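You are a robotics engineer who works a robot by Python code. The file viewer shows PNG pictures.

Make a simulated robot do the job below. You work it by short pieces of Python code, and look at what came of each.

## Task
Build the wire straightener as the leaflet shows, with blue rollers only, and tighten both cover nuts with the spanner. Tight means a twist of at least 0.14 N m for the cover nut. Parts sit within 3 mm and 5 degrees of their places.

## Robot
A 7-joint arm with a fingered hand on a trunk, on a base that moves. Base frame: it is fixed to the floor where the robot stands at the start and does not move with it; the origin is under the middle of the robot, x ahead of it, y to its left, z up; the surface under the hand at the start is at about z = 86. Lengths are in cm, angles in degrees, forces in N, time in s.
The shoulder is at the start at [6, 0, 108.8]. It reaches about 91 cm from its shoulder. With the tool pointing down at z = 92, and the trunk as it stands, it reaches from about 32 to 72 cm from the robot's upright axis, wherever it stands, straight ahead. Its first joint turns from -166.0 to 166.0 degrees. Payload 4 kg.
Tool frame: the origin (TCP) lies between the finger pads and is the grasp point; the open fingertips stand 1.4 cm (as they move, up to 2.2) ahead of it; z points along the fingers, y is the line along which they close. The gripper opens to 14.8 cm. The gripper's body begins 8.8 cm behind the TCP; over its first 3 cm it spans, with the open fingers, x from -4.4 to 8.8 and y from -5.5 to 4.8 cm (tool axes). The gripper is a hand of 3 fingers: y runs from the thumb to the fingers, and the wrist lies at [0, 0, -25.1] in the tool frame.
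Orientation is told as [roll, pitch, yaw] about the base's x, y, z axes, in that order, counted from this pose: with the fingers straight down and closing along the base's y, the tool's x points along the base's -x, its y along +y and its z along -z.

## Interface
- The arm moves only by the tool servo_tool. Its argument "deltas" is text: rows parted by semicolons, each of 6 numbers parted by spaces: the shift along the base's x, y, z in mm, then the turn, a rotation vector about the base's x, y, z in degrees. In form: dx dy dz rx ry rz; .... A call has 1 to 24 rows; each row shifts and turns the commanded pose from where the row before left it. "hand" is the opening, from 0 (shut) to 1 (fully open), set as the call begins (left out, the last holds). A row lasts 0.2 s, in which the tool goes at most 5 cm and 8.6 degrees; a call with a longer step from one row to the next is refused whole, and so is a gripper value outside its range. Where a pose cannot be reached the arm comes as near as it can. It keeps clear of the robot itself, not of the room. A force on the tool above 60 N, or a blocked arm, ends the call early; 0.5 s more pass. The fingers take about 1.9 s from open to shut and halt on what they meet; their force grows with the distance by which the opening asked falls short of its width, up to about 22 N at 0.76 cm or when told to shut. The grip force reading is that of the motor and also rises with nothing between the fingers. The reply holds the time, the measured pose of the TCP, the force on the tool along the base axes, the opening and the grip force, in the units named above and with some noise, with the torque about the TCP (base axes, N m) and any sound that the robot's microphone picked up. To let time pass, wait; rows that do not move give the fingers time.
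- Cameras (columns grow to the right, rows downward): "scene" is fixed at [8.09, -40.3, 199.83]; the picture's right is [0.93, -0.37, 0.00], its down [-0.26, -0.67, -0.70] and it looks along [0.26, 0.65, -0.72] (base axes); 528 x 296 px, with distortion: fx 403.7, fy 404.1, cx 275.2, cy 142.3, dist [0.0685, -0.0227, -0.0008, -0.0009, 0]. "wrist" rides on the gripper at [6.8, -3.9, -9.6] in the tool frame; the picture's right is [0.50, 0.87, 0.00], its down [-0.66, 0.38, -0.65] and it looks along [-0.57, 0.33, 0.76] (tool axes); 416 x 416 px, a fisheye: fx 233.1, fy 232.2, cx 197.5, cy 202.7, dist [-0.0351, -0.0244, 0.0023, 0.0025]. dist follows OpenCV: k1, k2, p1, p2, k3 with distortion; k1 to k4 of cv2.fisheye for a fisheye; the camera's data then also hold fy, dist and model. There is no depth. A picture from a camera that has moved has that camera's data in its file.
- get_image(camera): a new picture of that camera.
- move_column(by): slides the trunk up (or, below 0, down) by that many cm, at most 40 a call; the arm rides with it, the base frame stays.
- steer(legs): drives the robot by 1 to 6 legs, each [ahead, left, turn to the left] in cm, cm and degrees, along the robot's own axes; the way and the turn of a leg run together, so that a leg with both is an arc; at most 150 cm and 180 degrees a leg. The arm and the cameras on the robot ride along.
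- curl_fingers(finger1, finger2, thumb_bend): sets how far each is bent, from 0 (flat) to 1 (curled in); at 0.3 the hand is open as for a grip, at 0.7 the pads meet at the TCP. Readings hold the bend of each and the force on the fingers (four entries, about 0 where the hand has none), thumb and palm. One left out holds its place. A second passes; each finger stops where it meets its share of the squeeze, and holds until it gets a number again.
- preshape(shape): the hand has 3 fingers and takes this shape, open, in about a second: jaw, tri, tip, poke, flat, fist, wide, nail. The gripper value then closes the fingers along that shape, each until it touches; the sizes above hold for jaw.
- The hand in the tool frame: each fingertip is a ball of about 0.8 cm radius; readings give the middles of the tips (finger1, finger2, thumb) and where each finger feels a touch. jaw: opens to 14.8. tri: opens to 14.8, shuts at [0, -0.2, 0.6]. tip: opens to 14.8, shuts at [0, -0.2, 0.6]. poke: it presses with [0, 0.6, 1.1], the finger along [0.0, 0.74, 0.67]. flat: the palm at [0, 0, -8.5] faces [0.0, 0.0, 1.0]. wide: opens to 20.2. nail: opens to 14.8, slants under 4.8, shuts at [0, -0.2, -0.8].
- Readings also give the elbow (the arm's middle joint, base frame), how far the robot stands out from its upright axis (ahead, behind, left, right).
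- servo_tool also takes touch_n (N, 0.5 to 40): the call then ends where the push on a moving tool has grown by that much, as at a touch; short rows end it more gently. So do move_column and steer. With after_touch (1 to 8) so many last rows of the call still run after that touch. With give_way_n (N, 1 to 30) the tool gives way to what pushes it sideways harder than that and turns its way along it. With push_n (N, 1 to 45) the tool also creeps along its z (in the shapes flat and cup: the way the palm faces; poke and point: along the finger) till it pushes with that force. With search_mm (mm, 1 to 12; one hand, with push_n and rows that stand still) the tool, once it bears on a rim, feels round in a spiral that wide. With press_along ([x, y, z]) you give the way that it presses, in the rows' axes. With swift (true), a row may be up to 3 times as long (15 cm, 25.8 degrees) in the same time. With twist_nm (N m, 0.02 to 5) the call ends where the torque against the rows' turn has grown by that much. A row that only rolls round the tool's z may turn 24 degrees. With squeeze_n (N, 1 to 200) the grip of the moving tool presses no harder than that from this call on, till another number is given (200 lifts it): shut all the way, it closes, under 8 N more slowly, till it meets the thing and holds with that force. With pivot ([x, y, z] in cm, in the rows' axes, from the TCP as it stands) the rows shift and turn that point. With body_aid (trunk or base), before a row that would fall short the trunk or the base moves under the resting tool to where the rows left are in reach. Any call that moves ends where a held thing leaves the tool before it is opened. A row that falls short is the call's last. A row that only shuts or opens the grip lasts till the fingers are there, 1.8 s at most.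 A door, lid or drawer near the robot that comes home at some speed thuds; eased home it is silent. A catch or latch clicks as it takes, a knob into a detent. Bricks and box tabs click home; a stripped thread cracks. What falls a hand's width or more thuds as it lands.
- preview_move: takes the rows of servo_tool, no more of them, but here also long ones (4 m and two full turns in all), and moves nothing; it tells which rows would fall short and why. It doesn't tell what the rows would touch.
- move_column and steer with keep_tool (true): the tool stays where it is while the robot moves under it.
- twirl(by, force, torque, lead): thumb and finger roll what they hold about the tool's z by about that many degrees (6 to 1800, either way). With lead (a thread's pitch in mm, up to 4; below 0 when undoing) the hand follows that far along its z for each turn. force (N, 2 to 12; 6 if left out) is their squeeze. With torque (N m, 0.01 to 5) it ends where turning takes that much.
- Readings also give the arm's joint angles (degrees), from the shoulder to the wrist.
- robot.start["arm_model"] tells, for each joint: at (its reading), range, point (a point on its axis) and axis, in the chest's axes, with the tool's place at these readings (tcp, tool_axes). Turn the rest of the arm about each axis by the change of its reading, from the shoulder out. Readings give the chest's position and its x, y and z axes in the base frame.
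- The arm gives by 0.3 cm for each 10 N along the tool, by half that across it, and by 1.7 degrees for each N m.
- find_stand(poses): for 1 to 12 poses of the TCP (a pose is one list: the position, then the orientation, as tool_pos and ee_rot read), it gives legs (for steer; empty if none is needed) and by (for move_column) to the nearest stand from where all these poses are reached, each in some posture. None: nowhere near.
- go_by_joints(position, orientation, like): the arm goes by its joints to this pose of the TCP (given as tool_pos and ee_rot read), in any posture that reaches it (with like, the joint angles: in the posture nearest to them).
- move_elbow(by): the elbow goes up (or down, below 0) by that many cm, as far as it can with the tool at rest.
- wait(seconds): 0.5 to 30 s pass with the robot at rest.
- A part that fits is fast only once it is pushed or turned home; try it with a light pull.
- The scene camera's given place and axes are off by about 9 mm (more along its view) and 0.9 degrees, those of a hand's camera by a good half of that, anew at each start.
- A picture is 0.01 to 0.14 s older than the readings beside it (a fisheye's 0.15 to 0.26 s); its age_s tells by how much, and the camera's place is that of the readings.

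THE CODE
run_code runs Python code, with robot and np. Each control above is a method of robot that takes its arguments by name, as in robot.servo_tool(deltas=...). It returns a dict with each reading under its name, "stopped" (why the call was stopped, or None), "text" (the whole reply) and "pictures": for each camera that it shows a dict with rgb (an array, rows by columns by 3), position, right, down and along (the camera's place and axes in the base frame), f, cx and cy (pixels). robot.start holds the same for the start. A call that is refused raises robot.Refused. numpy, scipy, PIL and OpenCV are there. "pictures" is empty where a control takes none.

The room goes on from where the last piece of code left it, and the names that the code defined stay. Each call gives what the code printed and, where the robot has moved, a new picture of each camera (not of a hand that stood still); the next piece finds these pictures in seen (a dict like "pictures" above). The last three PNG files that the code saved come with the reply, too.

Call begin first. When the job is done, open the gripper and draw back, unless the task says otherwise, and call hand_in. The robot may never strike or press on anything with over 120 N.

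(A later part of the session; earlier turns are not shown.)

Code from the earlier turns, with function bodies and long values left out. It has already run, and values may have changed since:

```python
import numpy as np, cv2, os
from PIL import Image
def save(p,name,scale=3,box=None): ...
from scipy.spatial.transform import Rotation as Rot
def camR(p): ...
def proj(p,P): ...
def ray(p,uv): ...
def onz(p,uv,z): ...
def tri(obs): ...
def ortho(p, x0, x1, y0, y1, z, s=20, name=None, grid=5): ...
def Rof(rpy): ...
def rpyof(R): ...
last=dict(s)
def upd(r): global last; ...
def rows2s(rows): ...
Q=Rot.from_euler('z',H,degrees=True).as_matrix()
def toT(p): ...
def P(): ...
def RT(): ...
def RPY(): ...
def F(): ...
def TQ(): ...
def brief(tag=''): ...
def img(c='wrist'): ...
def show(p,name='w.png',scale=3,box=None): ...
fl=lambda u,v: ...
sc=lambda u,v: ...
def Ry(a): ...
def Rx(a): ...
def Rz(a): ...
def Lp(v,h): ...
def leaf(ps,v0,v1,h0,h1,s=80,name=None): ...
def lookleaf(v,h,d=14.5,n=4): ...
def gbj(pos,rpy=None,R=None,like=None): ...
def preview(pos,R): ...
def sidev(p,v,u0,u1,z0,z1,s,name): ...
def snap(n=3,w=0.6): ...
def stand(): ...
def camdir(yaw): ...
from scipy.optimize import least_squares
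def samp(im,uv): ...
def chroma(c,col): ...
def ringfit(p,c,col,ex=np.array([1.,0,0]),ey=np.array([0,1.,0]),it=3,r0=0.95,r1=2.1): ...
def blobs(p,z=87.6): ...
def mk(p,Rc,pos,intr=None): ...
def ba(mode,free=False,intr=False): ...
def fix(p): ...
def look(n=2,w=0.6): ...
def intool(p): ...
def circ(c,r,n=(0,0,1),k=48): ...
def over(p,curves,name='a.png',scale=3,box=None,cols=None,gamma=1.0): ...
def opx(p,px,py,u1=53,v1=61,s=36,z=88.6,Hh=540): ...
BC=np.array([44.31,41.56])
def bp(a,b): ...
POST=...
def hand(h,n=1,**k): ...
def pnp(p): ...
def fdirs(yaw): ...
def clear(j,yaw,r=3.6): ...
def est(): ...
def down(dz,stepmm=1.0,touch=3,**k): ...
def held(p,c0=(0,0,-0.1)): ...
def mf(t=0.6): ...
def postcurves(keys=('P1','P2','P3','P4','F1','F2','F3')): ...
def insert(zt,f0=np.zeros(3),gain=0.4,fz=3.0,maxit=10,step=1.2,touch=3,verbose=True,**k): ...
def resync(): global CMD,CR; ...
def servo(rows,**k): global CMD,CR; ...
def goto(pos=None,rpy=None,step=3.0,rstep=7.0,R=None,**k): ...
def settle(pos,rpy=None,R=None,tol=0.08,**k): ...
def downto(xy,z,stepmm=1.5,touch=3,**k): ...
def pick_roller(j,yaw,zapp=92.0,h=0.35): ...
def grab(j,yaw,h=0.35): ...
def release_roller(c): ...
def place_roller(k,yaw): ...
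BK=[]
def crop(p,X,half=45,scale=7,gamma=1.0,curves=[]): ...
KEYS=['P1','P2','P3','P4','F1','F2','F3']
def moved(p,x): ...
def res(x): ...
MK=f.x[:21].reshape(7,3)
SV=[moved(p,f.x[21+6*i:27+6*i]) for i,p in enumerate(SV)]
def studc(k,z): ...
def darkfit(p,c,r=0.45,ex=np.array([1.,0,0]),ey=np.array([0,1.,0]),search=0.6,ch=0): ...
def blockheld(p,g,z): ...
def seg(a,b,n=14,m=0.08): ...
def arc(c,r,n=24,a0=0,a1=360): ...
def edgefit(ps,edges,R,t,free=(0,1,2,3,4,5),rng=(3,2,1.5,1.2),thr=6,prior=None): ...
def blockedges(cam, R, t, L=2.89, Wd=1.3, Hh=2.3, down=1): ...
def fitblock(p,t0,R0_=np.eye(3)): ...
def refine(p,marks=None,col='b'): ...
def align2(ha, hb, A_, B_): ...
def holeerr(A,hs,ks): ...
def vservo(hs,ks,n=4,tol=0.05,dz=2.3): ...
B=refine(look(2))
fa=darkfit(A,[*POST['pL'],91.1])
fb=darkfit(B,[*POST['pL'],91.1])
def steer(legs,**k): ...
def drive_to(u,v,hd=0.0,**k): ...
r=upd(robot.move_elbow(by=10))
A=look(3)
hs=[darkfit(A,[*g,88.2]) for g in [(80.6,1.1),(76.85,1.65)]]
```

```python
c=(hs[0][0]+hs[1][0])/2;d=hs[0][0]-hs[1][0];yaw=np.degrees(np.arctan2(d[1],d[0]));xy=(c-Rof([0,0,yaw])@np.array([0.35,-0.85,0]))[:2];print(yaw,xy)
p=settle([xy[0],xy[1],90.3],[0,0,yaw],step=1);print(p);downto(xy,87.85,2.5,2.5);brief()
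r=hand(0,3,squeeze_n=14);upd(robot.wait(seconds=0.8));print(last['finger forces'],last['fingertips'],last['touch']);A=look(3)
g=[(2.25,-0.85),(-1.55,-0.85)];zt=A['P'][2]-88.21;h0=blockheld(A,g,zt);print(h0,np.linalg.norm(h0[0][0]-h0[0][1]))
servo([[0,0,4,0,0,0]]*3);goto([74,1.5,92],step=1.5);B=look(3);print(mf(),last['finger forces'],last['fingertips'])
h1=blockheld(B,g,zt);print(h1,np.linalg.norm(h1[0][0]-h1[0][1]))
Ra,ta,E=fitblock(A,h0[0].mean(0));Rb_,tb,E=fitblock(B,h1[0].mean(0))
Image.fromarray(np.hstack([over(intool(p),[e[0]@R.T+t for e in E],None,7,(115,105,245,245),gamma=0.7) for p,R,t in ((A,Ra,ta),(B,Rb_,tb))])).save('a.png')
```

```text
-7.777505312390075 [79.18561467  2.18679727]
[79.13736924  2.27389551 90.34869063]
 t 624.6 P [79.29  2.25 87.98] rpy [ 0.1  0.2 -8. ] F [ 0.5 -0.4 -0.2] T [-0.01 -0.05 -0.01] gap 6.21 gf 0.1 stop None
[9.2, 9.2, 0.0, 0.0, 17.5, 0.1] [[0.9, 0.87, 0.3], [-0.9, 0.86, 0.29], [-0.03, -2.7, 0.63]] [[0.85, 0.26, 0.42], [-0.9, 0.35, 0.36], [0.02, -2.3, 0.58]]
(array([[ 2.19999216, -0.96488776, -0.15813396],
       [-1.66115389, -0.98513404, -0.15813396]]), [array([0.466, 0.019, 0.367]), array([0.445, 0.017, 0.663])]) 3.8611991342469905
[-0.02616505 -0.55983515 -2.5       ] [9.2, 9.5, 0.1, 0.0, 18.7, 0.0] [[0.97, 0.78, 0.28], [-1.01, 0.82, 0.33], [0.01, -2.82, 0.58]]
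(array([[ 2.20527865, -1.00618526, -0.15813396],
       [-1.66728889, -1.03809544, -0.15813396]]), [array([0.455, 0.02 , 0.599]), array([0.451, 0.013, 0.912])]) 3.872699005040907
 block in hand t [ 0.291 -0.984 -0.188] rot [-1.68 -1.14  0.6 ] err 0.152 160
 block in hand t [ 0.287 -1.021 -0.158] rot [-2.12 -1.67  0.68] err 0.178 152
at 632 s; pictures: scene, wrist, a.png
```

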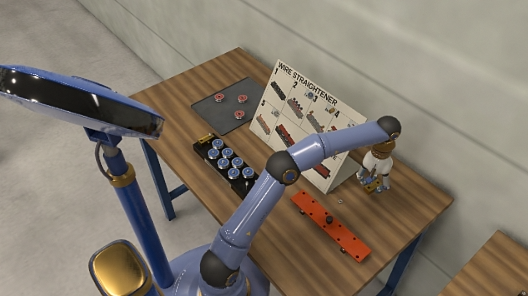

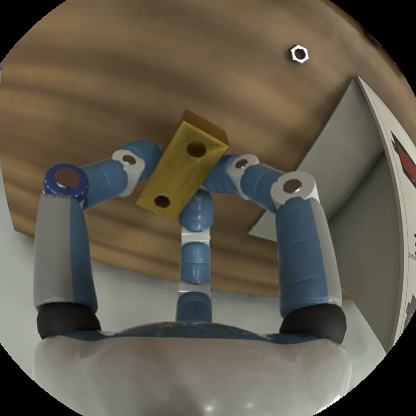

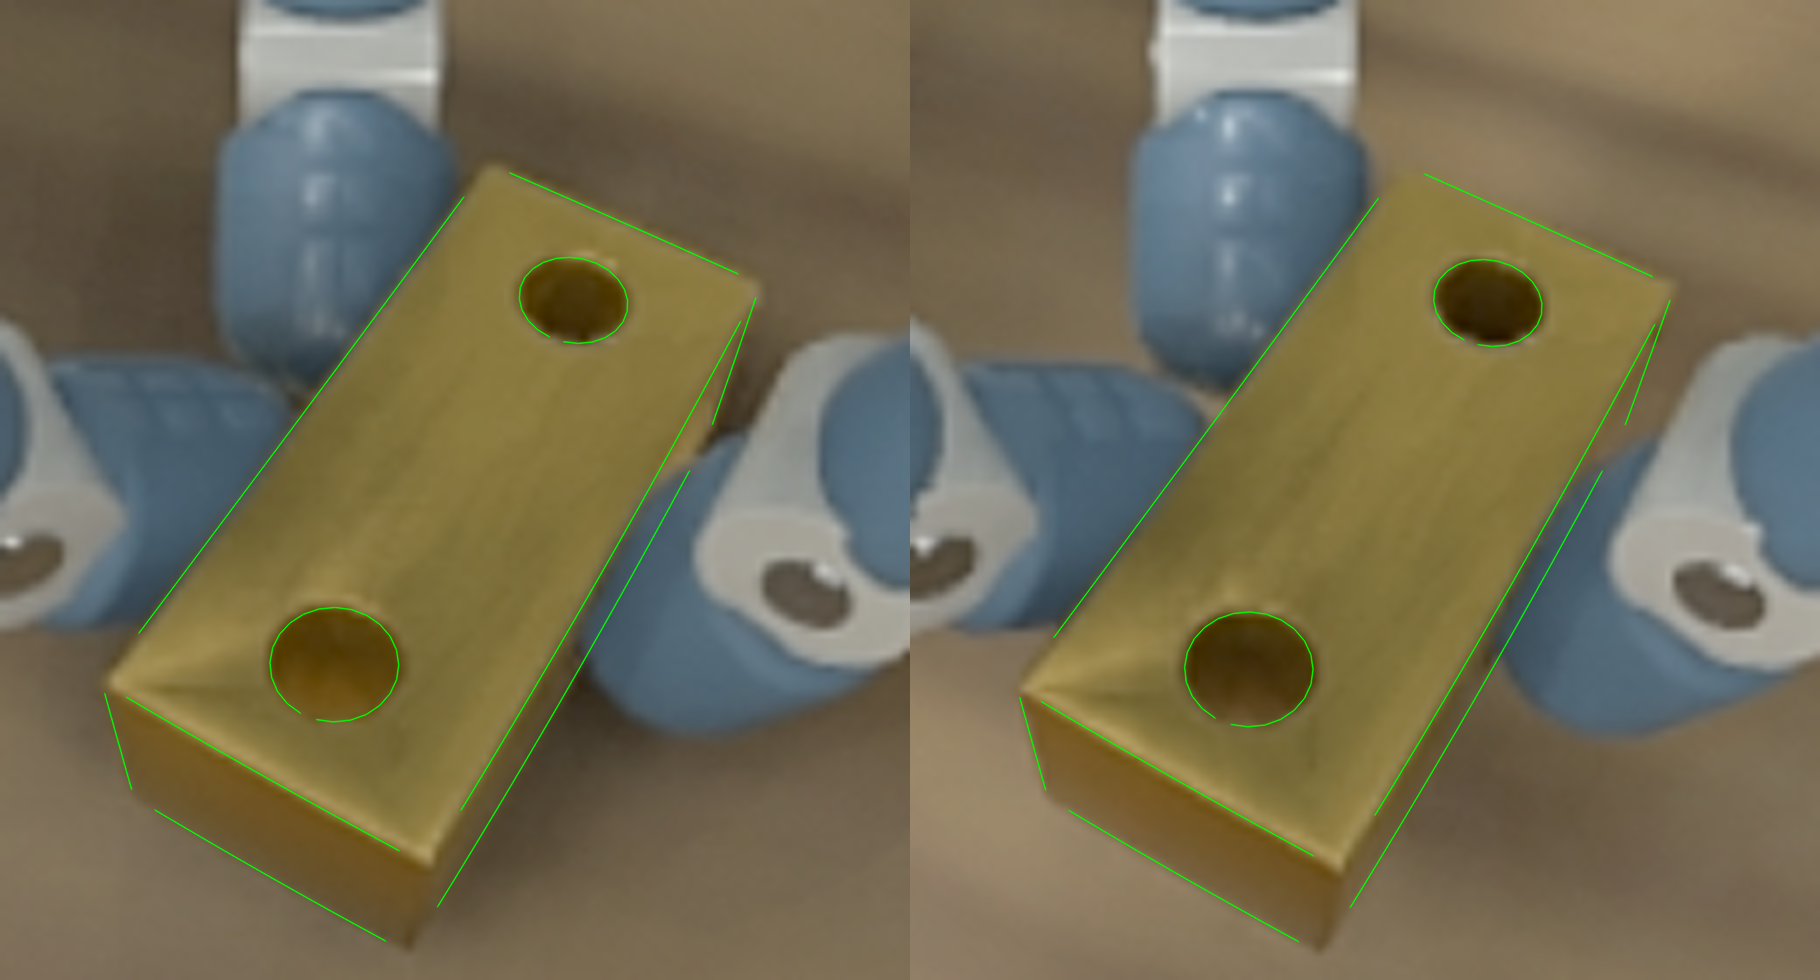

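```python
best=[]
Rw=Rz(-88.5);tw=np.array([46.505,64.98,88.21])
def cost(L,W_,Hh):
    es=[]
    for p in (BK[0],BK[1],BK[2],BK[5],SV[7]):
        E=blockedges(p['position'],Rw,tw,L,W_,Hh,-1);R,t,e,n=edgefit(p,E,Rw,tw,free=(0,1,2,5),rng=(2,1.2));
        R2,t2,e2,n=edgefit(p,E,R,t,rng=(1.2,));es.append((e,*Rot.from_matrix(R2@Rw.T).as_rotvec(degrees=True)[:2]))
    return np.array(es)
for L,W_,Hh in [(2.89,1.3,2.3),(2.9,1.3,2.2),(2.9,1.3,2.4),(2.9,1.25,2.3),(2.85,1.3,2.3),(2.9,1.3,2.25)]:
    es=cost(L,W_,Hh);print(L,W_,Hh,es[:,0].mean().round(3),es[:,1:].round(1).tolist())
goto([58,4,97.5],[0,0,-30],step=2);goto([50,18,97.5],[0,0,-120],step=2);goto([44,27,97.5],[0,0,-180],step=2);print(last['joint angles'],(Q.T@last['elbow']).round(1))
```

```text
2.89 1.3 2.3 0.191 [[0.3, -1.6], [-0.3, -1.8], [-0.5, -0.9], [0.2, 0.1], [0.4, -1.5]]
2.9 1.3 2.2 0.175 [[0.1, -2.0], [-0.1, -0.9], [0.0, -0.4], [-0.0, 0.3], [0.2, -1.0]]
2.9 1.3 2.4 0.188 [[0.3, -1.7], [-0.2, -2.0], [-0.9, -1.4], [0.1, -0.3], [0.8, -1.9]]
2.9 1.25 2.3 0.174 [[0.3, -1.9], [-0.1, -0.7], [-0.4, 0.8], [-0.2, 1.7], [-2.2, -1.7]]
2.85 1.3 2.3 0.206 [[0.4, -0.9], [-0.4, -1.6], [-0.4, -1.0], [0.2, -0.8], [0.4, -1.5]]
2.9 1.3 2.25 0.189 [[-0.0, -2.4], [-0.3, -1.4], [-0.3, -0.6], [0.0, 1.0], [0.3, -1.3]]
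[-36.0, -10.4, -1.8, 110.1, -0.3, 80.4, 123.7] [ 17.    8.9 124.6]
at 639 s; pictures: scene, wrist
```

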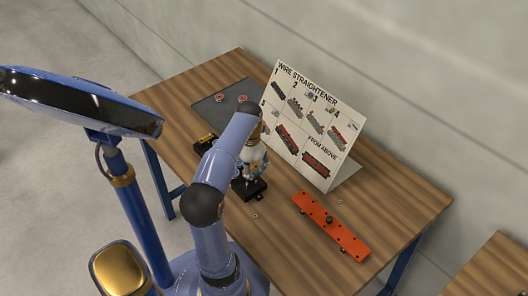

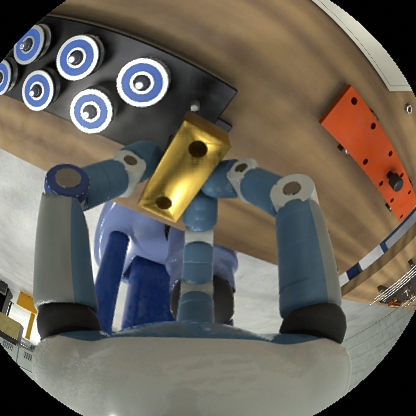

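```python
def refine(p,marks=None,col='b',sp=0.06,sr=0.07,win=0.4):
    marks=MK if marks is None else marks;ob=[]
    for X in marks:
        f=ringfit(p,X,col)
        if f and f[2]<0.03 and f[3]>60 and np.linalg.norm(f[0]-X)<win: ob.append((X,proj(p,f[0]),f[1]))
    if not ob: return p
    def res(x):
        q=moved(p,x);return np.r_[np.concatenate([proj(q,X)-uv for X,uv,_ in ob])/0.08,x/[sp,sp,sp,sr,sr,sr]]
    f=least_squares(res,np.zeros(6));q=moved(p,f.x);q['nm']=len(ob);q['dx']=f.x;return q
A=look(3);q=refine(A,sp=0.5,sr=0.2,win=0.8);print(q['nm'],q['dx'].round(2))
h1=blockheld(A,[a[:2] for a in h1[0]],zt);print(h1)
hb=h1[0]+np.array([0.04,-0.02,0])
yaw,xy=align2(hb[1],hb[0],POST['SR'],POST['pR']);print(yaw,xy)
goto([xy[0],xy[1],95.2],[0,0,yaw],step=1);f0=mf(1);q=refine(look(2),sp=0.5,sr=0.2,win=0.8);print(q['nm'],q['dx'].round(2))
```

```text
4 [-0.06 -0.    0.02 -0.07  0.08 -0.15]
(array([[ 2.25216729, -0.95444814, -0.15813396],
       [-1.69556065, -0.9147377 , -0.15813396]]), [array([0.469, 0.013, 1.157]), array([0.467, 0.015, 0.923])])
-180.42554430424673 [44.11857262 27.0929921 ]
4 [-0.07 -0.03 -0.05  0.    0.02 -0.08]
at 642 s; pictures: scene, wrist
```

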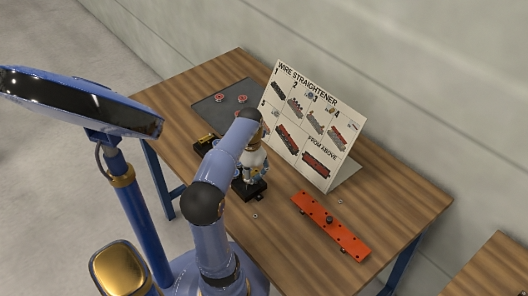

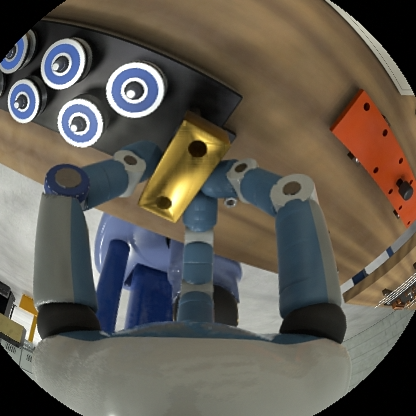

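```python
A=refine(look(3));h2=blockheld(A,[a[:2] for a in h1[0]],zt);print(h2,last['fingertips'])
Rc,tc,E=fitblock(A,h2[0].mean(0))
Image.fromarray(np.hstack([over(intool(p),[e[0]@Rb_.T+tb for e in E],None,7,(115,105,245,245),gamma=g) for p,g in ((B,0.7),(A,1.0))])).save('a.png')
```

```text
(array([[ 2.2622475 , -0.97498679, -0.15813396],
       [-1.69690481, -0.91490716, -0.15813396]]), [array([0.468, 0.013, 1.28 ]), array([0.463, 0.016, 0.818])]) [[0.75, 0.84, 0.24], [-0.7, 0.84, 0.25], [0.03, -2.68, 0.58]]
 block in hand t [ 0.335 -0.978 -0.222] rot [-4.35 -2.59  0.28] err 0.197 141
at 643 s; pictures: scene, wrist, a.png
```

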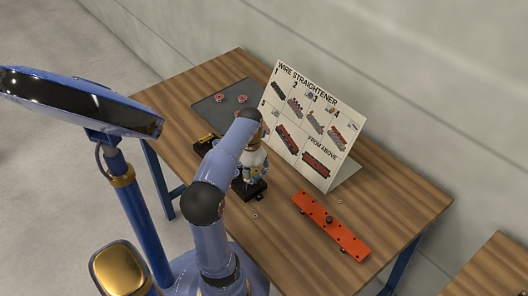

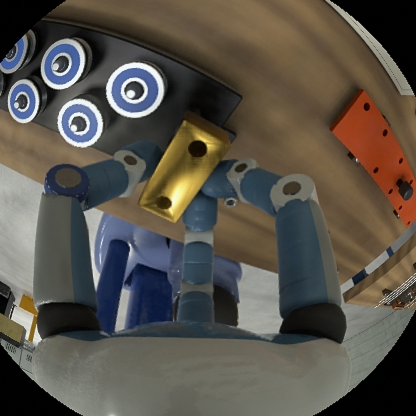

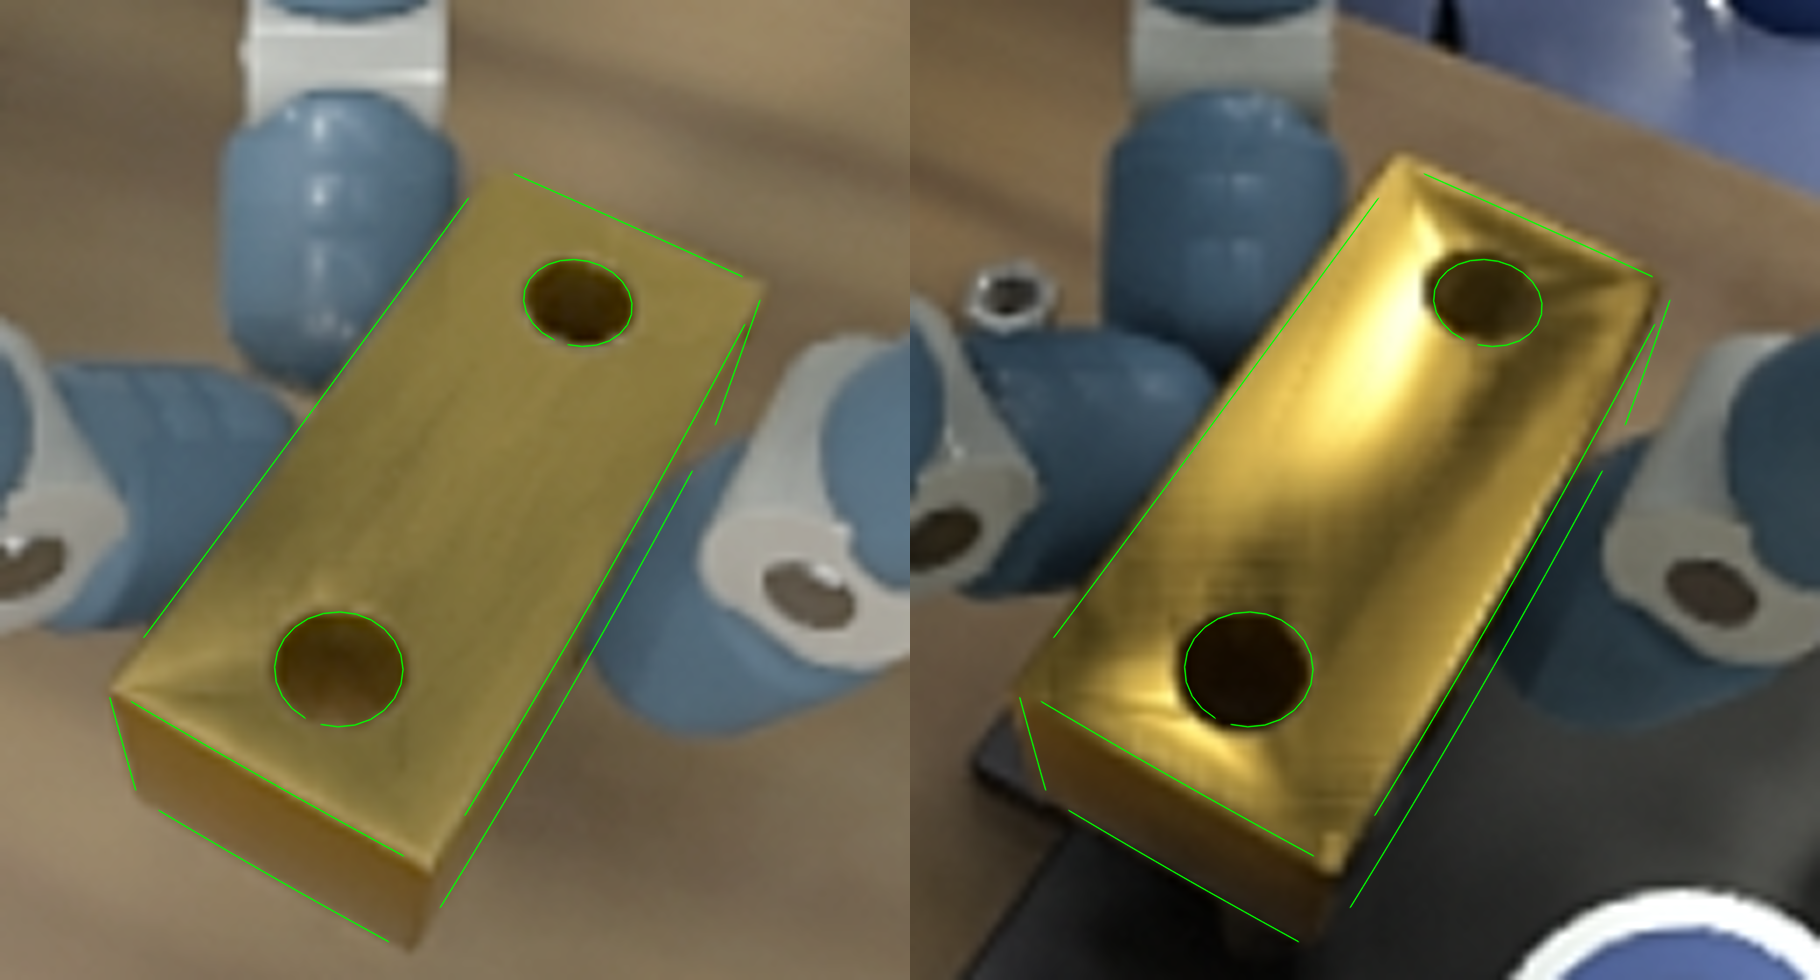

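```python
Rrel=Rot.from_rotvec([-2.6,-1.4,0.2],degrees=True).as_matrix()
hS=tc+Rrel@np.array([-1.905,0,2.3]);hP=tc+Rrel@np.array([1.905,0,2.3]);print(hS,hP)
Rt=Rof([0,0,-179.85])@Rrel.T
pos=np.r_[POST['SR'],93.0]-Rt@hS;print(pos,rpyof(Rt));goto(pos,R=Rt,step=1)
A=vservo([hS,hP],['SR','pR'],dz=0,n=3)
r=down(1.2,0.8,2.5);brief();print(mf()-f0,last['finger forces'],P()+RT()@hS)
```

```text
[-1.62615852 -0.88170504  2.02812346] [ 2.18268115 -0.86629973  2.12087624]
[44.05238363 27.07604092 95.02532097] [  -2.59807094    1.40405481 -179.68179612]
  err [[0.06, -0.11], [0.07, -0.12]] z 95.09 4
  err [[-0.0, -0.04], [0.01, -0.05]] z 95.11 4
 t 648.1 P [44.01 27.1  93.83] rpy [  -2.5    1.3 -179.8] F [ 0.1  0.6 -2.4] T [-0.04  0.01  0.01] gap 2.94 gf 14.4 stop None
[ 0.31323143 -0.0398255   0.6       ] [8.1, 8.2, 0.0, 0.1, 14.1, 0.1] [42.42215658 28.0649581  91.82588472]
at 649 s; pictures: scene, wrist
```

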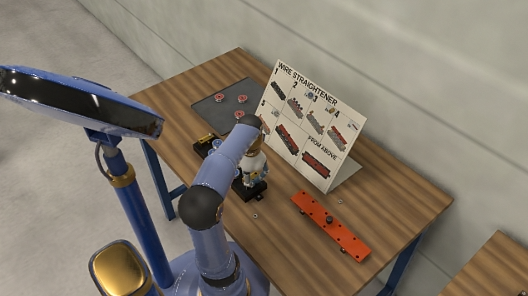

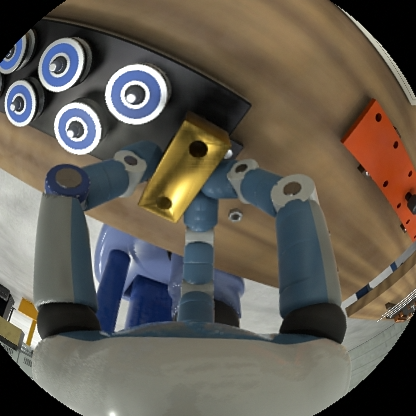

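```python
ok=insert(90.95,f0,maxit=6,step=1.0);brief();A=refine(look(2));print(ok,A['P'].round(2),mf()-f0,last['finger forces'])
over(A,studc('SR',92.65)+studc('pR',91.1)+studc('SR',91.1),'a.png',6,(90,80,290,270));
```

```text
z [44.01 27.1  93.85] f [0.1 0.4 0.2] T [-0.03 -0.01  0.01]
  z [44.01 27.12 90.86] f [0.  0.2 0.7] T [-0.01 -0.02  0.01]
  z [43.99 27.11 90.85] f [0.  0.3 1.3] T [0.06 0.02 0.03]
 t 658.9 P [43.99 27.11 90.85] rpy [  -2.7    1.4 -179.8] F [ 1.1  0.1 -1.9] T [0.06 0.02 0.03] gap 2.9 gf 13.8 stop None
True [43.93 27.15 90.82] [0.43647965 0.75125596 1.48      ] [8.9, 9.2, 0.0, 0.0, 14.5, 0.0]
at 660 s; pictures: scene, wrist, a.png
```

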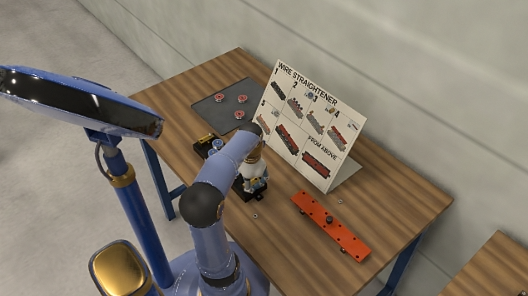

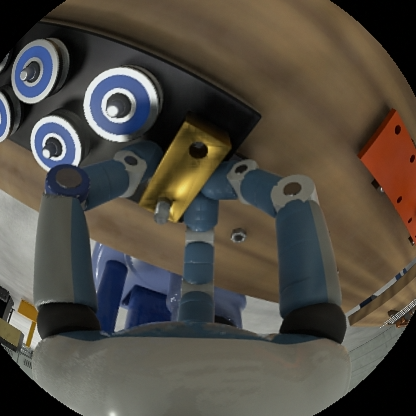

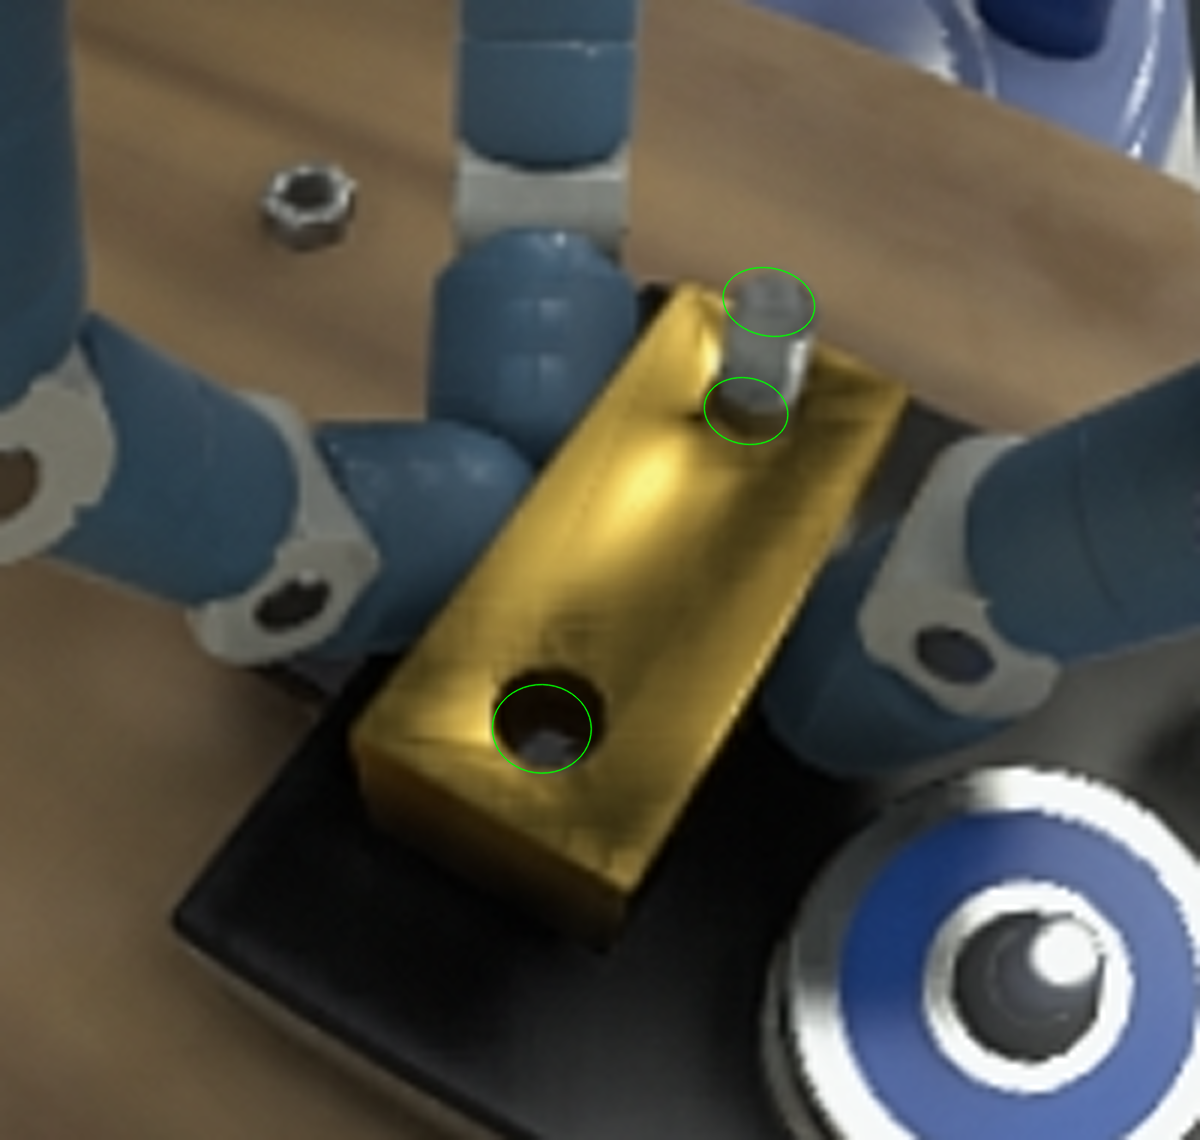

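```python
hand(0.30,2);brief();print(last['finger forces']);servo([[0,0,6,0,0,0]]*4,touch_n=4);brief();servo([[0,0,15,0,0,0]]*3)
goto([44,30,98],[0,0,-200],hand=1.0);A=refine(look(3));goto([47,34,98],[0,0,-120]);B2=refine(look(3))
tw=np.r_[(POST['SR']+POST['pR'])/2,91.1]
print(edgefit([A,B2],[blockedges(p['position'],np.eye(3),tw,2.9,1.3,2.3,-1)[2:] for p in (A,B2)],np.eye(3),tw,free=(0,1,2,5))[1:])
tw=np.r_[(POST['SL']+POST['pL'])/2,91.1];goto([45,47,100],[0,0,-140]);A2=refine(look(3));goto([42,49,100],[0,0,-220]);A3=refine(look(3))
print(edgefit([A2,A3],[blockedges(p['position'],np.eye(3),tw,2.9,1.3,2.3,-1)[2:] for p in (A2,A3)],np.eye(3),tw,free=(0,1,2,5))[1:])
goto([48,25,100],[0,0,-140]);CV=[]
for pos,yaw in [((54.5,3,98),-120),((54.5,1.6,97),-30),((50,1.6,95),-30)]:
    goto(pos,[0,0,yaw]);CV.append(look(3));brief()
show(A,'a.png',3);show(CV[0],'b.png',3);show(CV[2],'c.png',4,(0,40,416,300))
```

```text
t 661.3 P [43.8  26.96 90.9 ] rpy [  -2.7    1.4 -179.8] F [-0.6  1.3  0.9] T [ 0.02 -0.02  0.03] gap 4.48 gf 0.0 stop None
[0.0, 0.1, 0.1, 0.1, 0.1, 0.0]
 t 662.6 P [44.06 27.28 93.38] rpy [  -2.7    1.5 -179.8] F [-0.4  0.1  0. ] T [ 0.03 -0.02  0.  ] gap 4.42 gf 0.1 stop None
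(array([44.34163737, 28.00600042, 91.18856822]), np.float64(0.22684199322927526), 199)
(array([44.25161459, 55.11348252, 91.13154678]), np.float64(0.18691083493178393), 166)
 t 679.8 P [54.46  2.97 97.88] rpy [   0.     0.1 -120.1] F [ 0.5 -0.4  0.3] T [-0.    0.05 -0.01] gap 14.78 gf 0.0 stop None
 t 683.3 P [54.44  1.73 97.03] rpy [  0.1   0.1 -30. ] F [0.4 0.3 0.4] T [-0.01  0.03  0.01] gap 14.78 gf 0.1 stop None
 t 684.8 P [49.95  1.55 95.03] rpy [  0.1   0.2 -30. ] F [ 0.3  0.1 -0.1] T [0.03 0.02 0.01] gap 14.78 gf 0.1 stop None
at 685 s; pictures: scene, wrist, a.png, b.png, c.png
```

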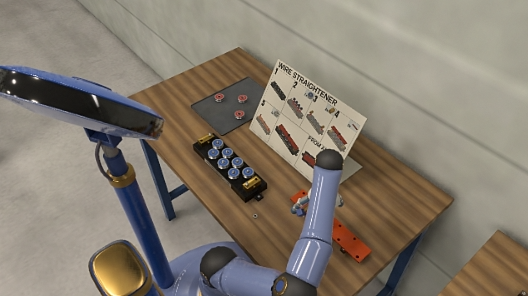

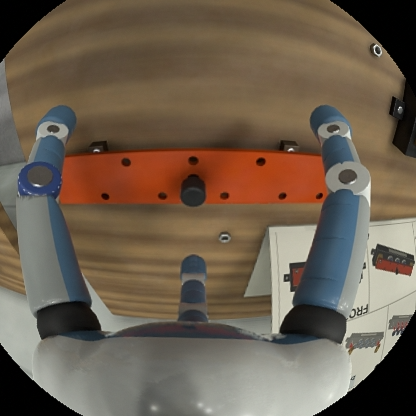

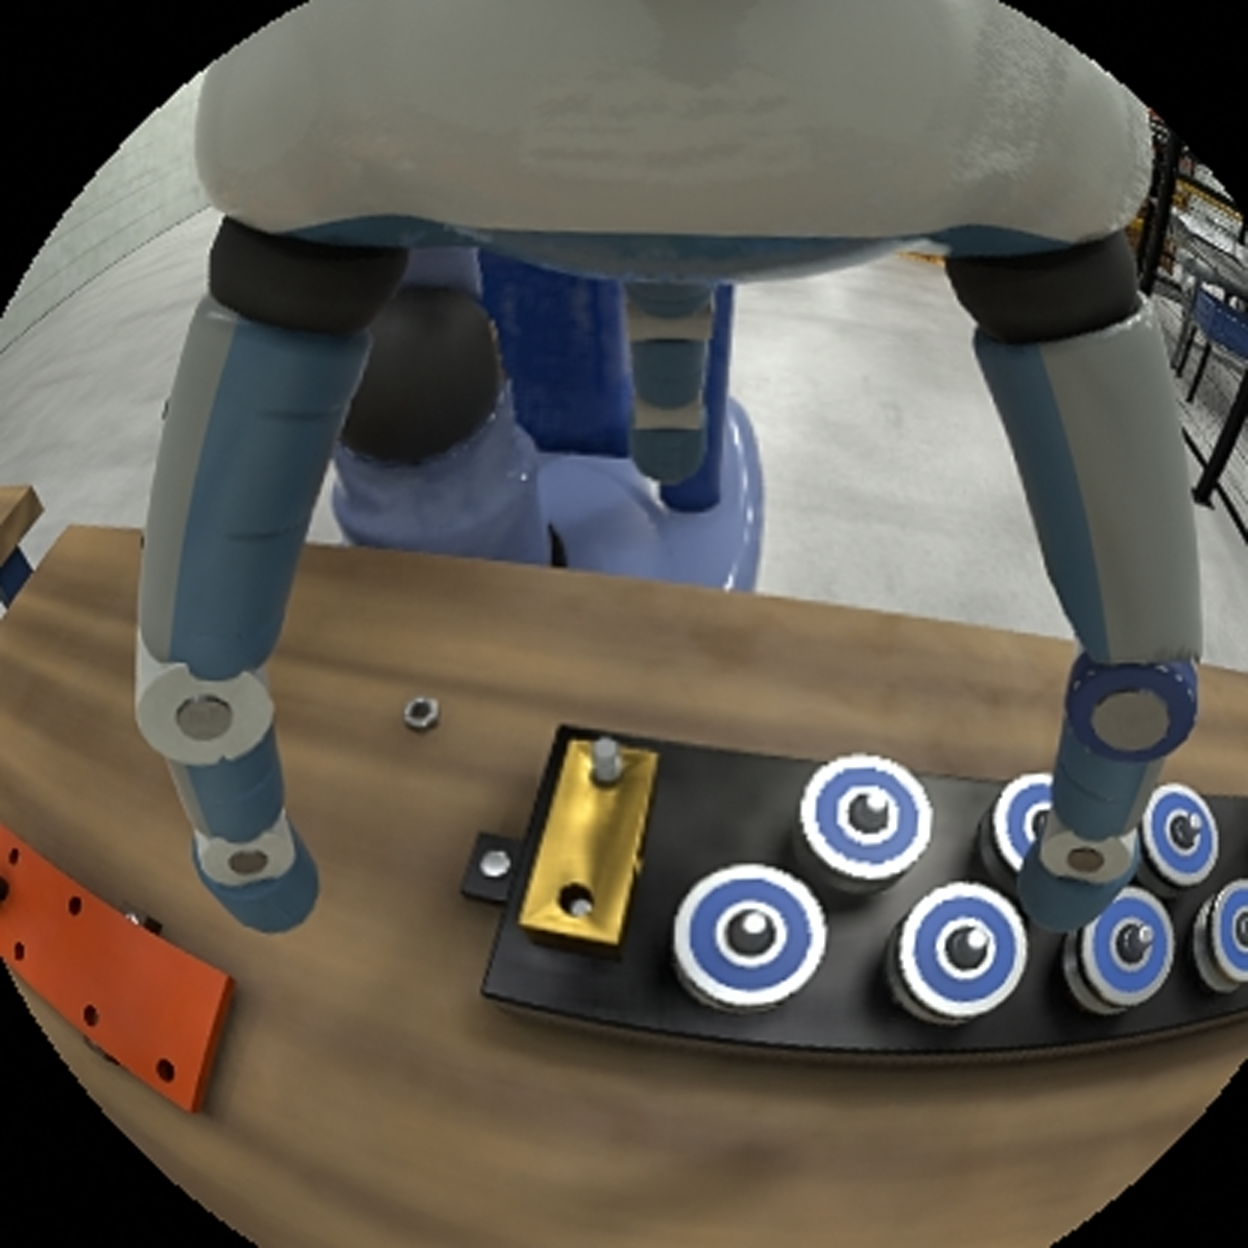

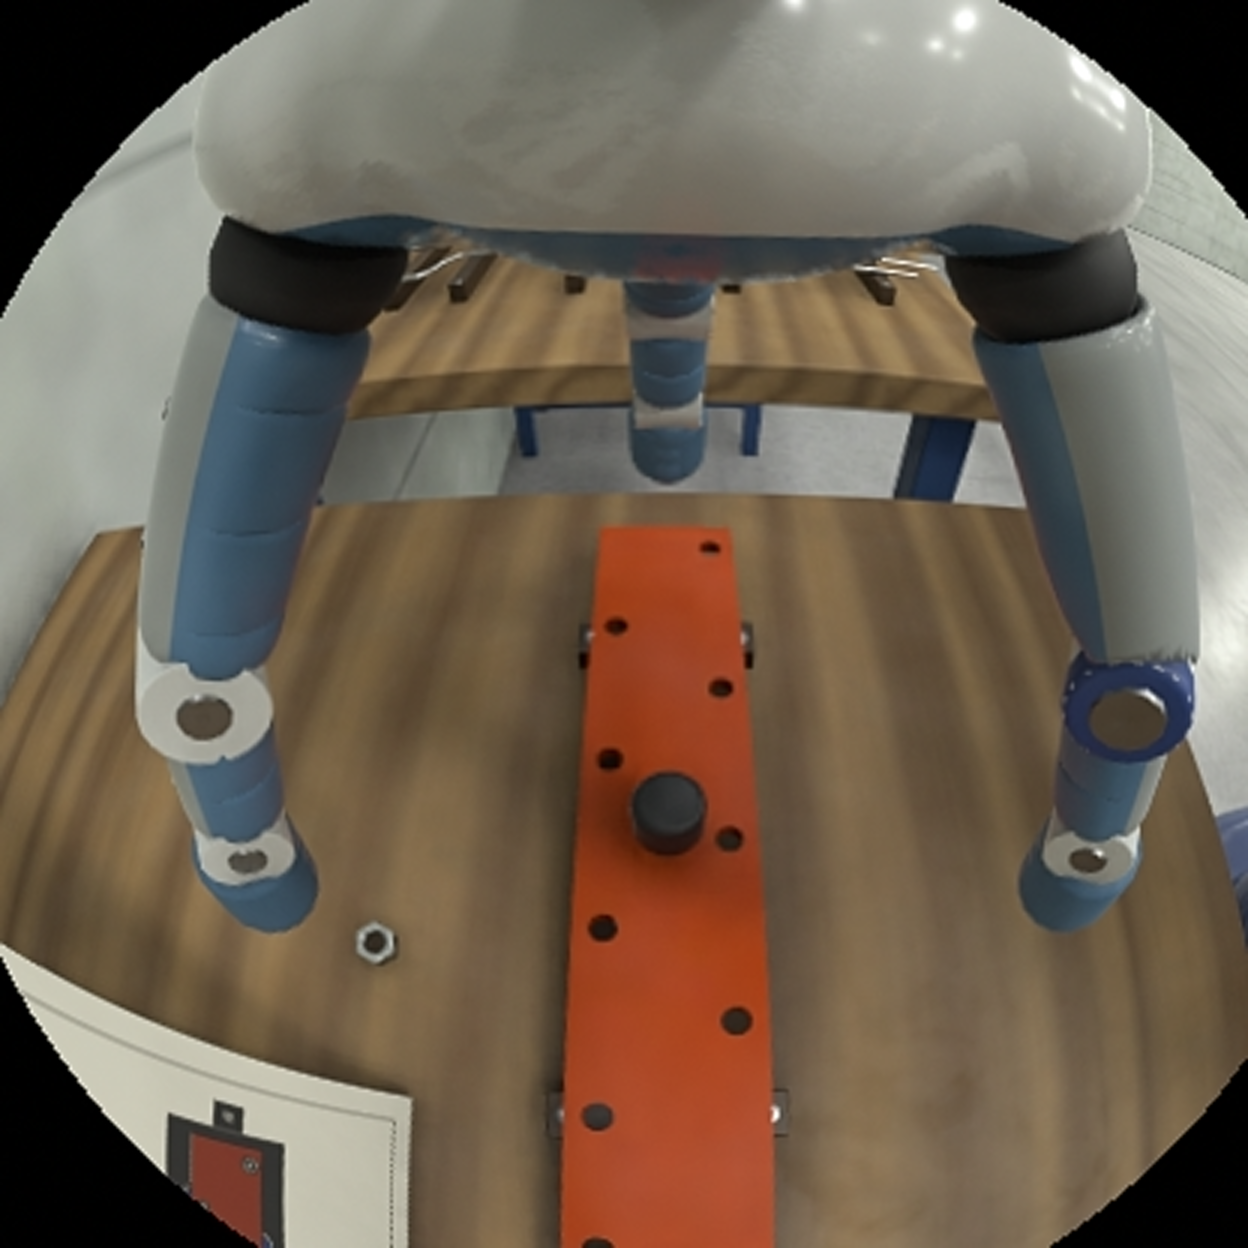

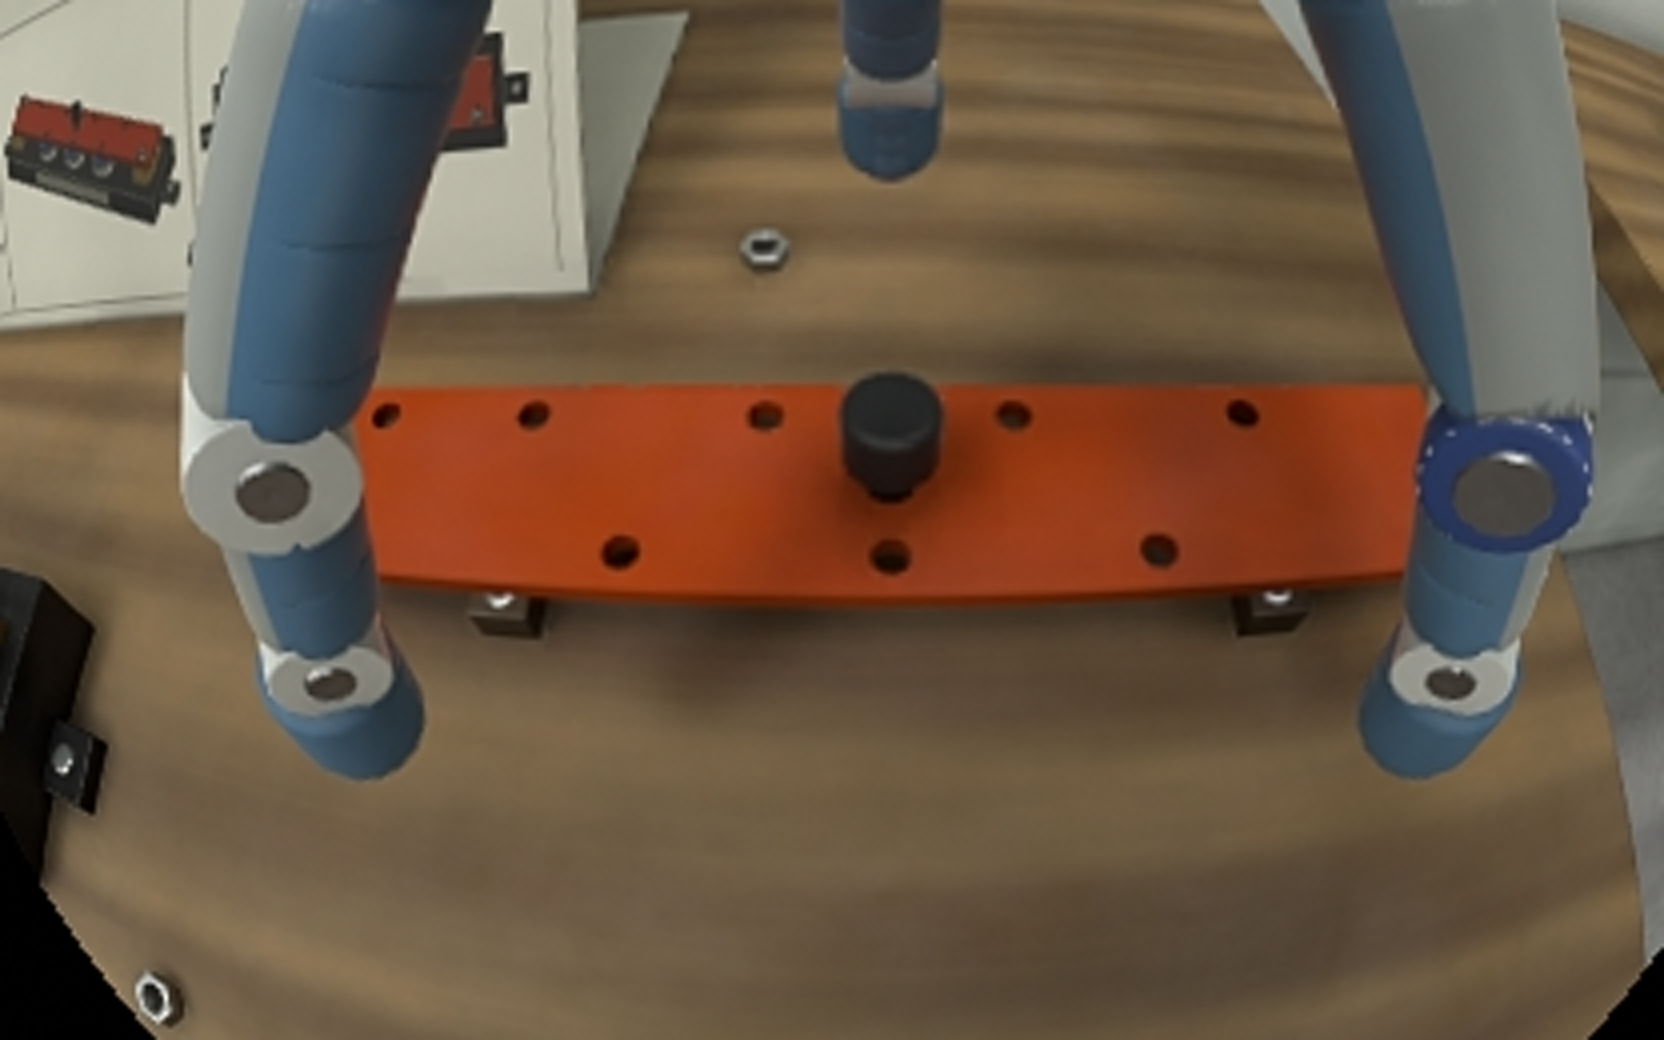

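```python
def elb(): return (Q.T@last['elbow']).round(1)
print(elb(),last['joint angles']);r=upd(robot.move_elbow(by=15));resync();print(elb(),last['joint angles'])
goto([54.5,-2,97],[0,0,-200]);CV.append(look(3));print(elb())
HP={k:POST[k]-BC for k in KEYS+['SL','SR']}
cc=np.array([54.5,1.55]);CH={}
for k,d in HP.items():
    o=[]
    for p in CV:
        X=np.r_[cc+d,87.9]
        uv=proj(p,X)
        if uv.min()<12 or uv.max()>400: continue
        f=darkfit(p,X,0.42,search=0.5)
        if f[2]<0.03 and f[3]>0.4 and abs(f[1]-0.42)<0.06:o.append((p,proj(p,f[0]),f[1]))
    if len(o)>1:
        X,e=tri([a[:2] for a in o]);CH[k]=X;print(k,len(o),X.round(2),(X[:2]-cc-d).round(2),np.abs(e).max(),np.mean([a[2] for a in o]).round(3))
kn=lambda z,r:circ([54.5,1.55,z],r)
Image.fromarray(np.hstack([crop(p,[54.5,1.55,89],35,7,0.6) for p in (CV[0],CV[2],CV[3])])).save('a.png')
```

```text
[ 23.  -15.3 112.5] [-92.2, -53.1, -60.1, 110.8, -44.5, 99.1, -23.3]
[ 17.9   4.4 123.9] [-48.4, -12.7, -55.3, 110.9, -10.6, 76.7, -64.1]
[ 24.7  10.3 124.2]
P1 4 [56.33 10.59 87.82] [-0.1   0.04] 0.53 0.432
P2 4 [56.34  4.58 87.81] [-0.11  0.03] 0.59 0.429
P3 4 [56.34 -1.44 87.8 ] [-0.12  0.01] 0.66 0.428
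P4 4 [56.35 -7.45 87.8 ] [-0.12 -0.01] 0.67 0.429
F1 4 [52.43  7.59 87.82] [-0.11  0.04] 0.55 0.434
F2 3 [52.44  1.56 87.74] [-0.11  0.02] 0.41 0.426
F3 4 [52.43 -4.44 87.8 ] [-0.13  0.01] 0.74 0.434
SL 2 [56.24 15.09 87.81] [-0.18  0.02] 0.0 0.433
SR 2 [ 52.44 -12.02  87.72] [-0.22 -0.05] 0.06 0.424
at 693 s; pictures: scene, wrist, a.png
```

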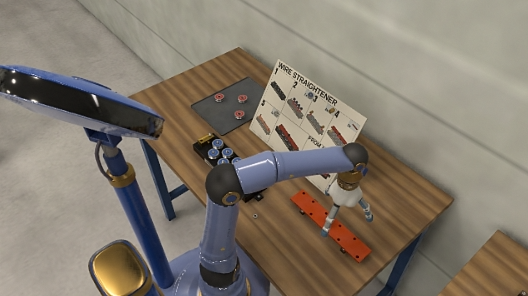

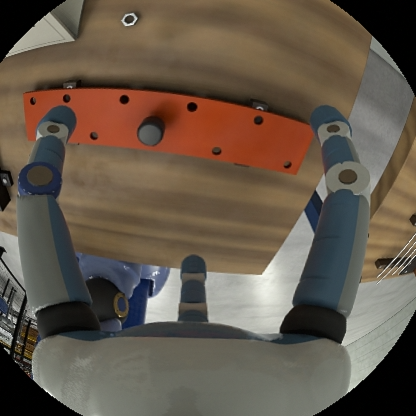

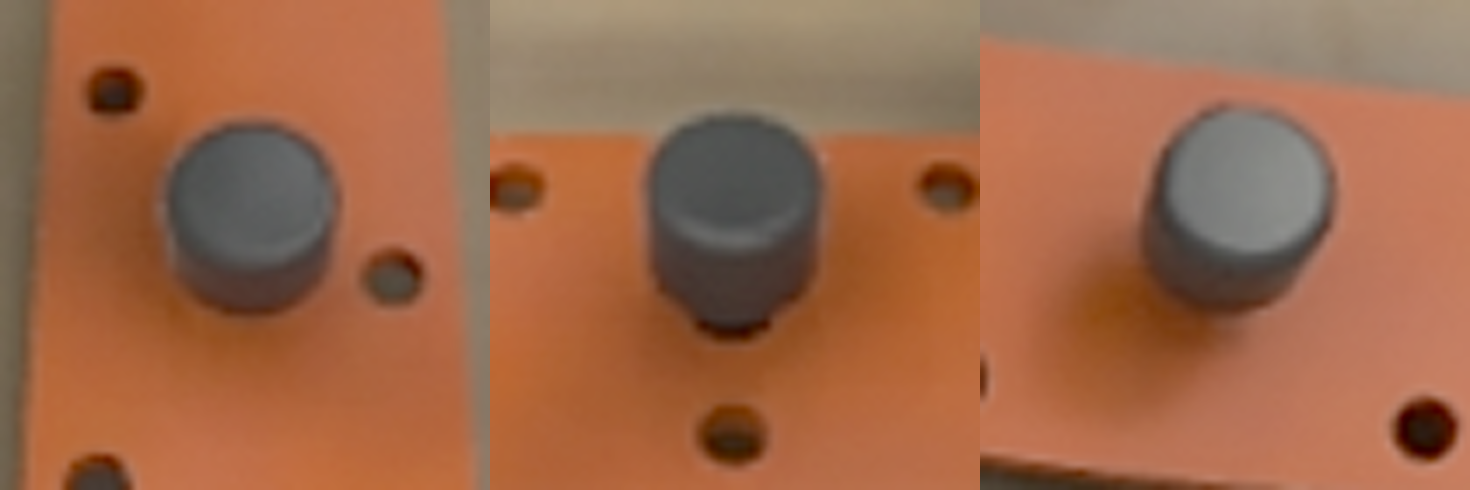

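```python
def cpx(p,X,px,py,half=35,scale=7):
    uv=np.clip(proj(p,np.array(X,float)).round().astype(int),half,416-half);n=2*half*scale
    return np.array([uv[0]-half+(n-1-px+.5)/scale-.5,uv[1]-half+(n-1-py+.5)/scale-.5])
X0=[54.5,1.55,89]
KT,e=tri([(CV[0],cpx(CV[0],X0,251,196)),(CV[2],cpx(CV[2],X0,735-490,180)),(CV[3],cpx(CV[3],X0,1246-980,181))]);print(KT,e)
cs=[circ([KT[0],KT[1],KT[2]-0.1],1.0),circ([KT[0],KT[1],KT[2]-1.5],1.0),circ([KT[0],KT[1],87.8],0.55)]
Image.fromarray(np.hstack([crop(p,[54.5,1.55,89],35,7,0.6,cs) for p in (CV[0],CV[2],CV[3])])).save('a.png')
```

```text
[54.33906884  1.56435343 90.42745425] [array([-0.57,  0.76]), array([ 0.64, -0.1 ]), array([ 0.04, -0.74])]
at 693 s; pictures: a.png
```

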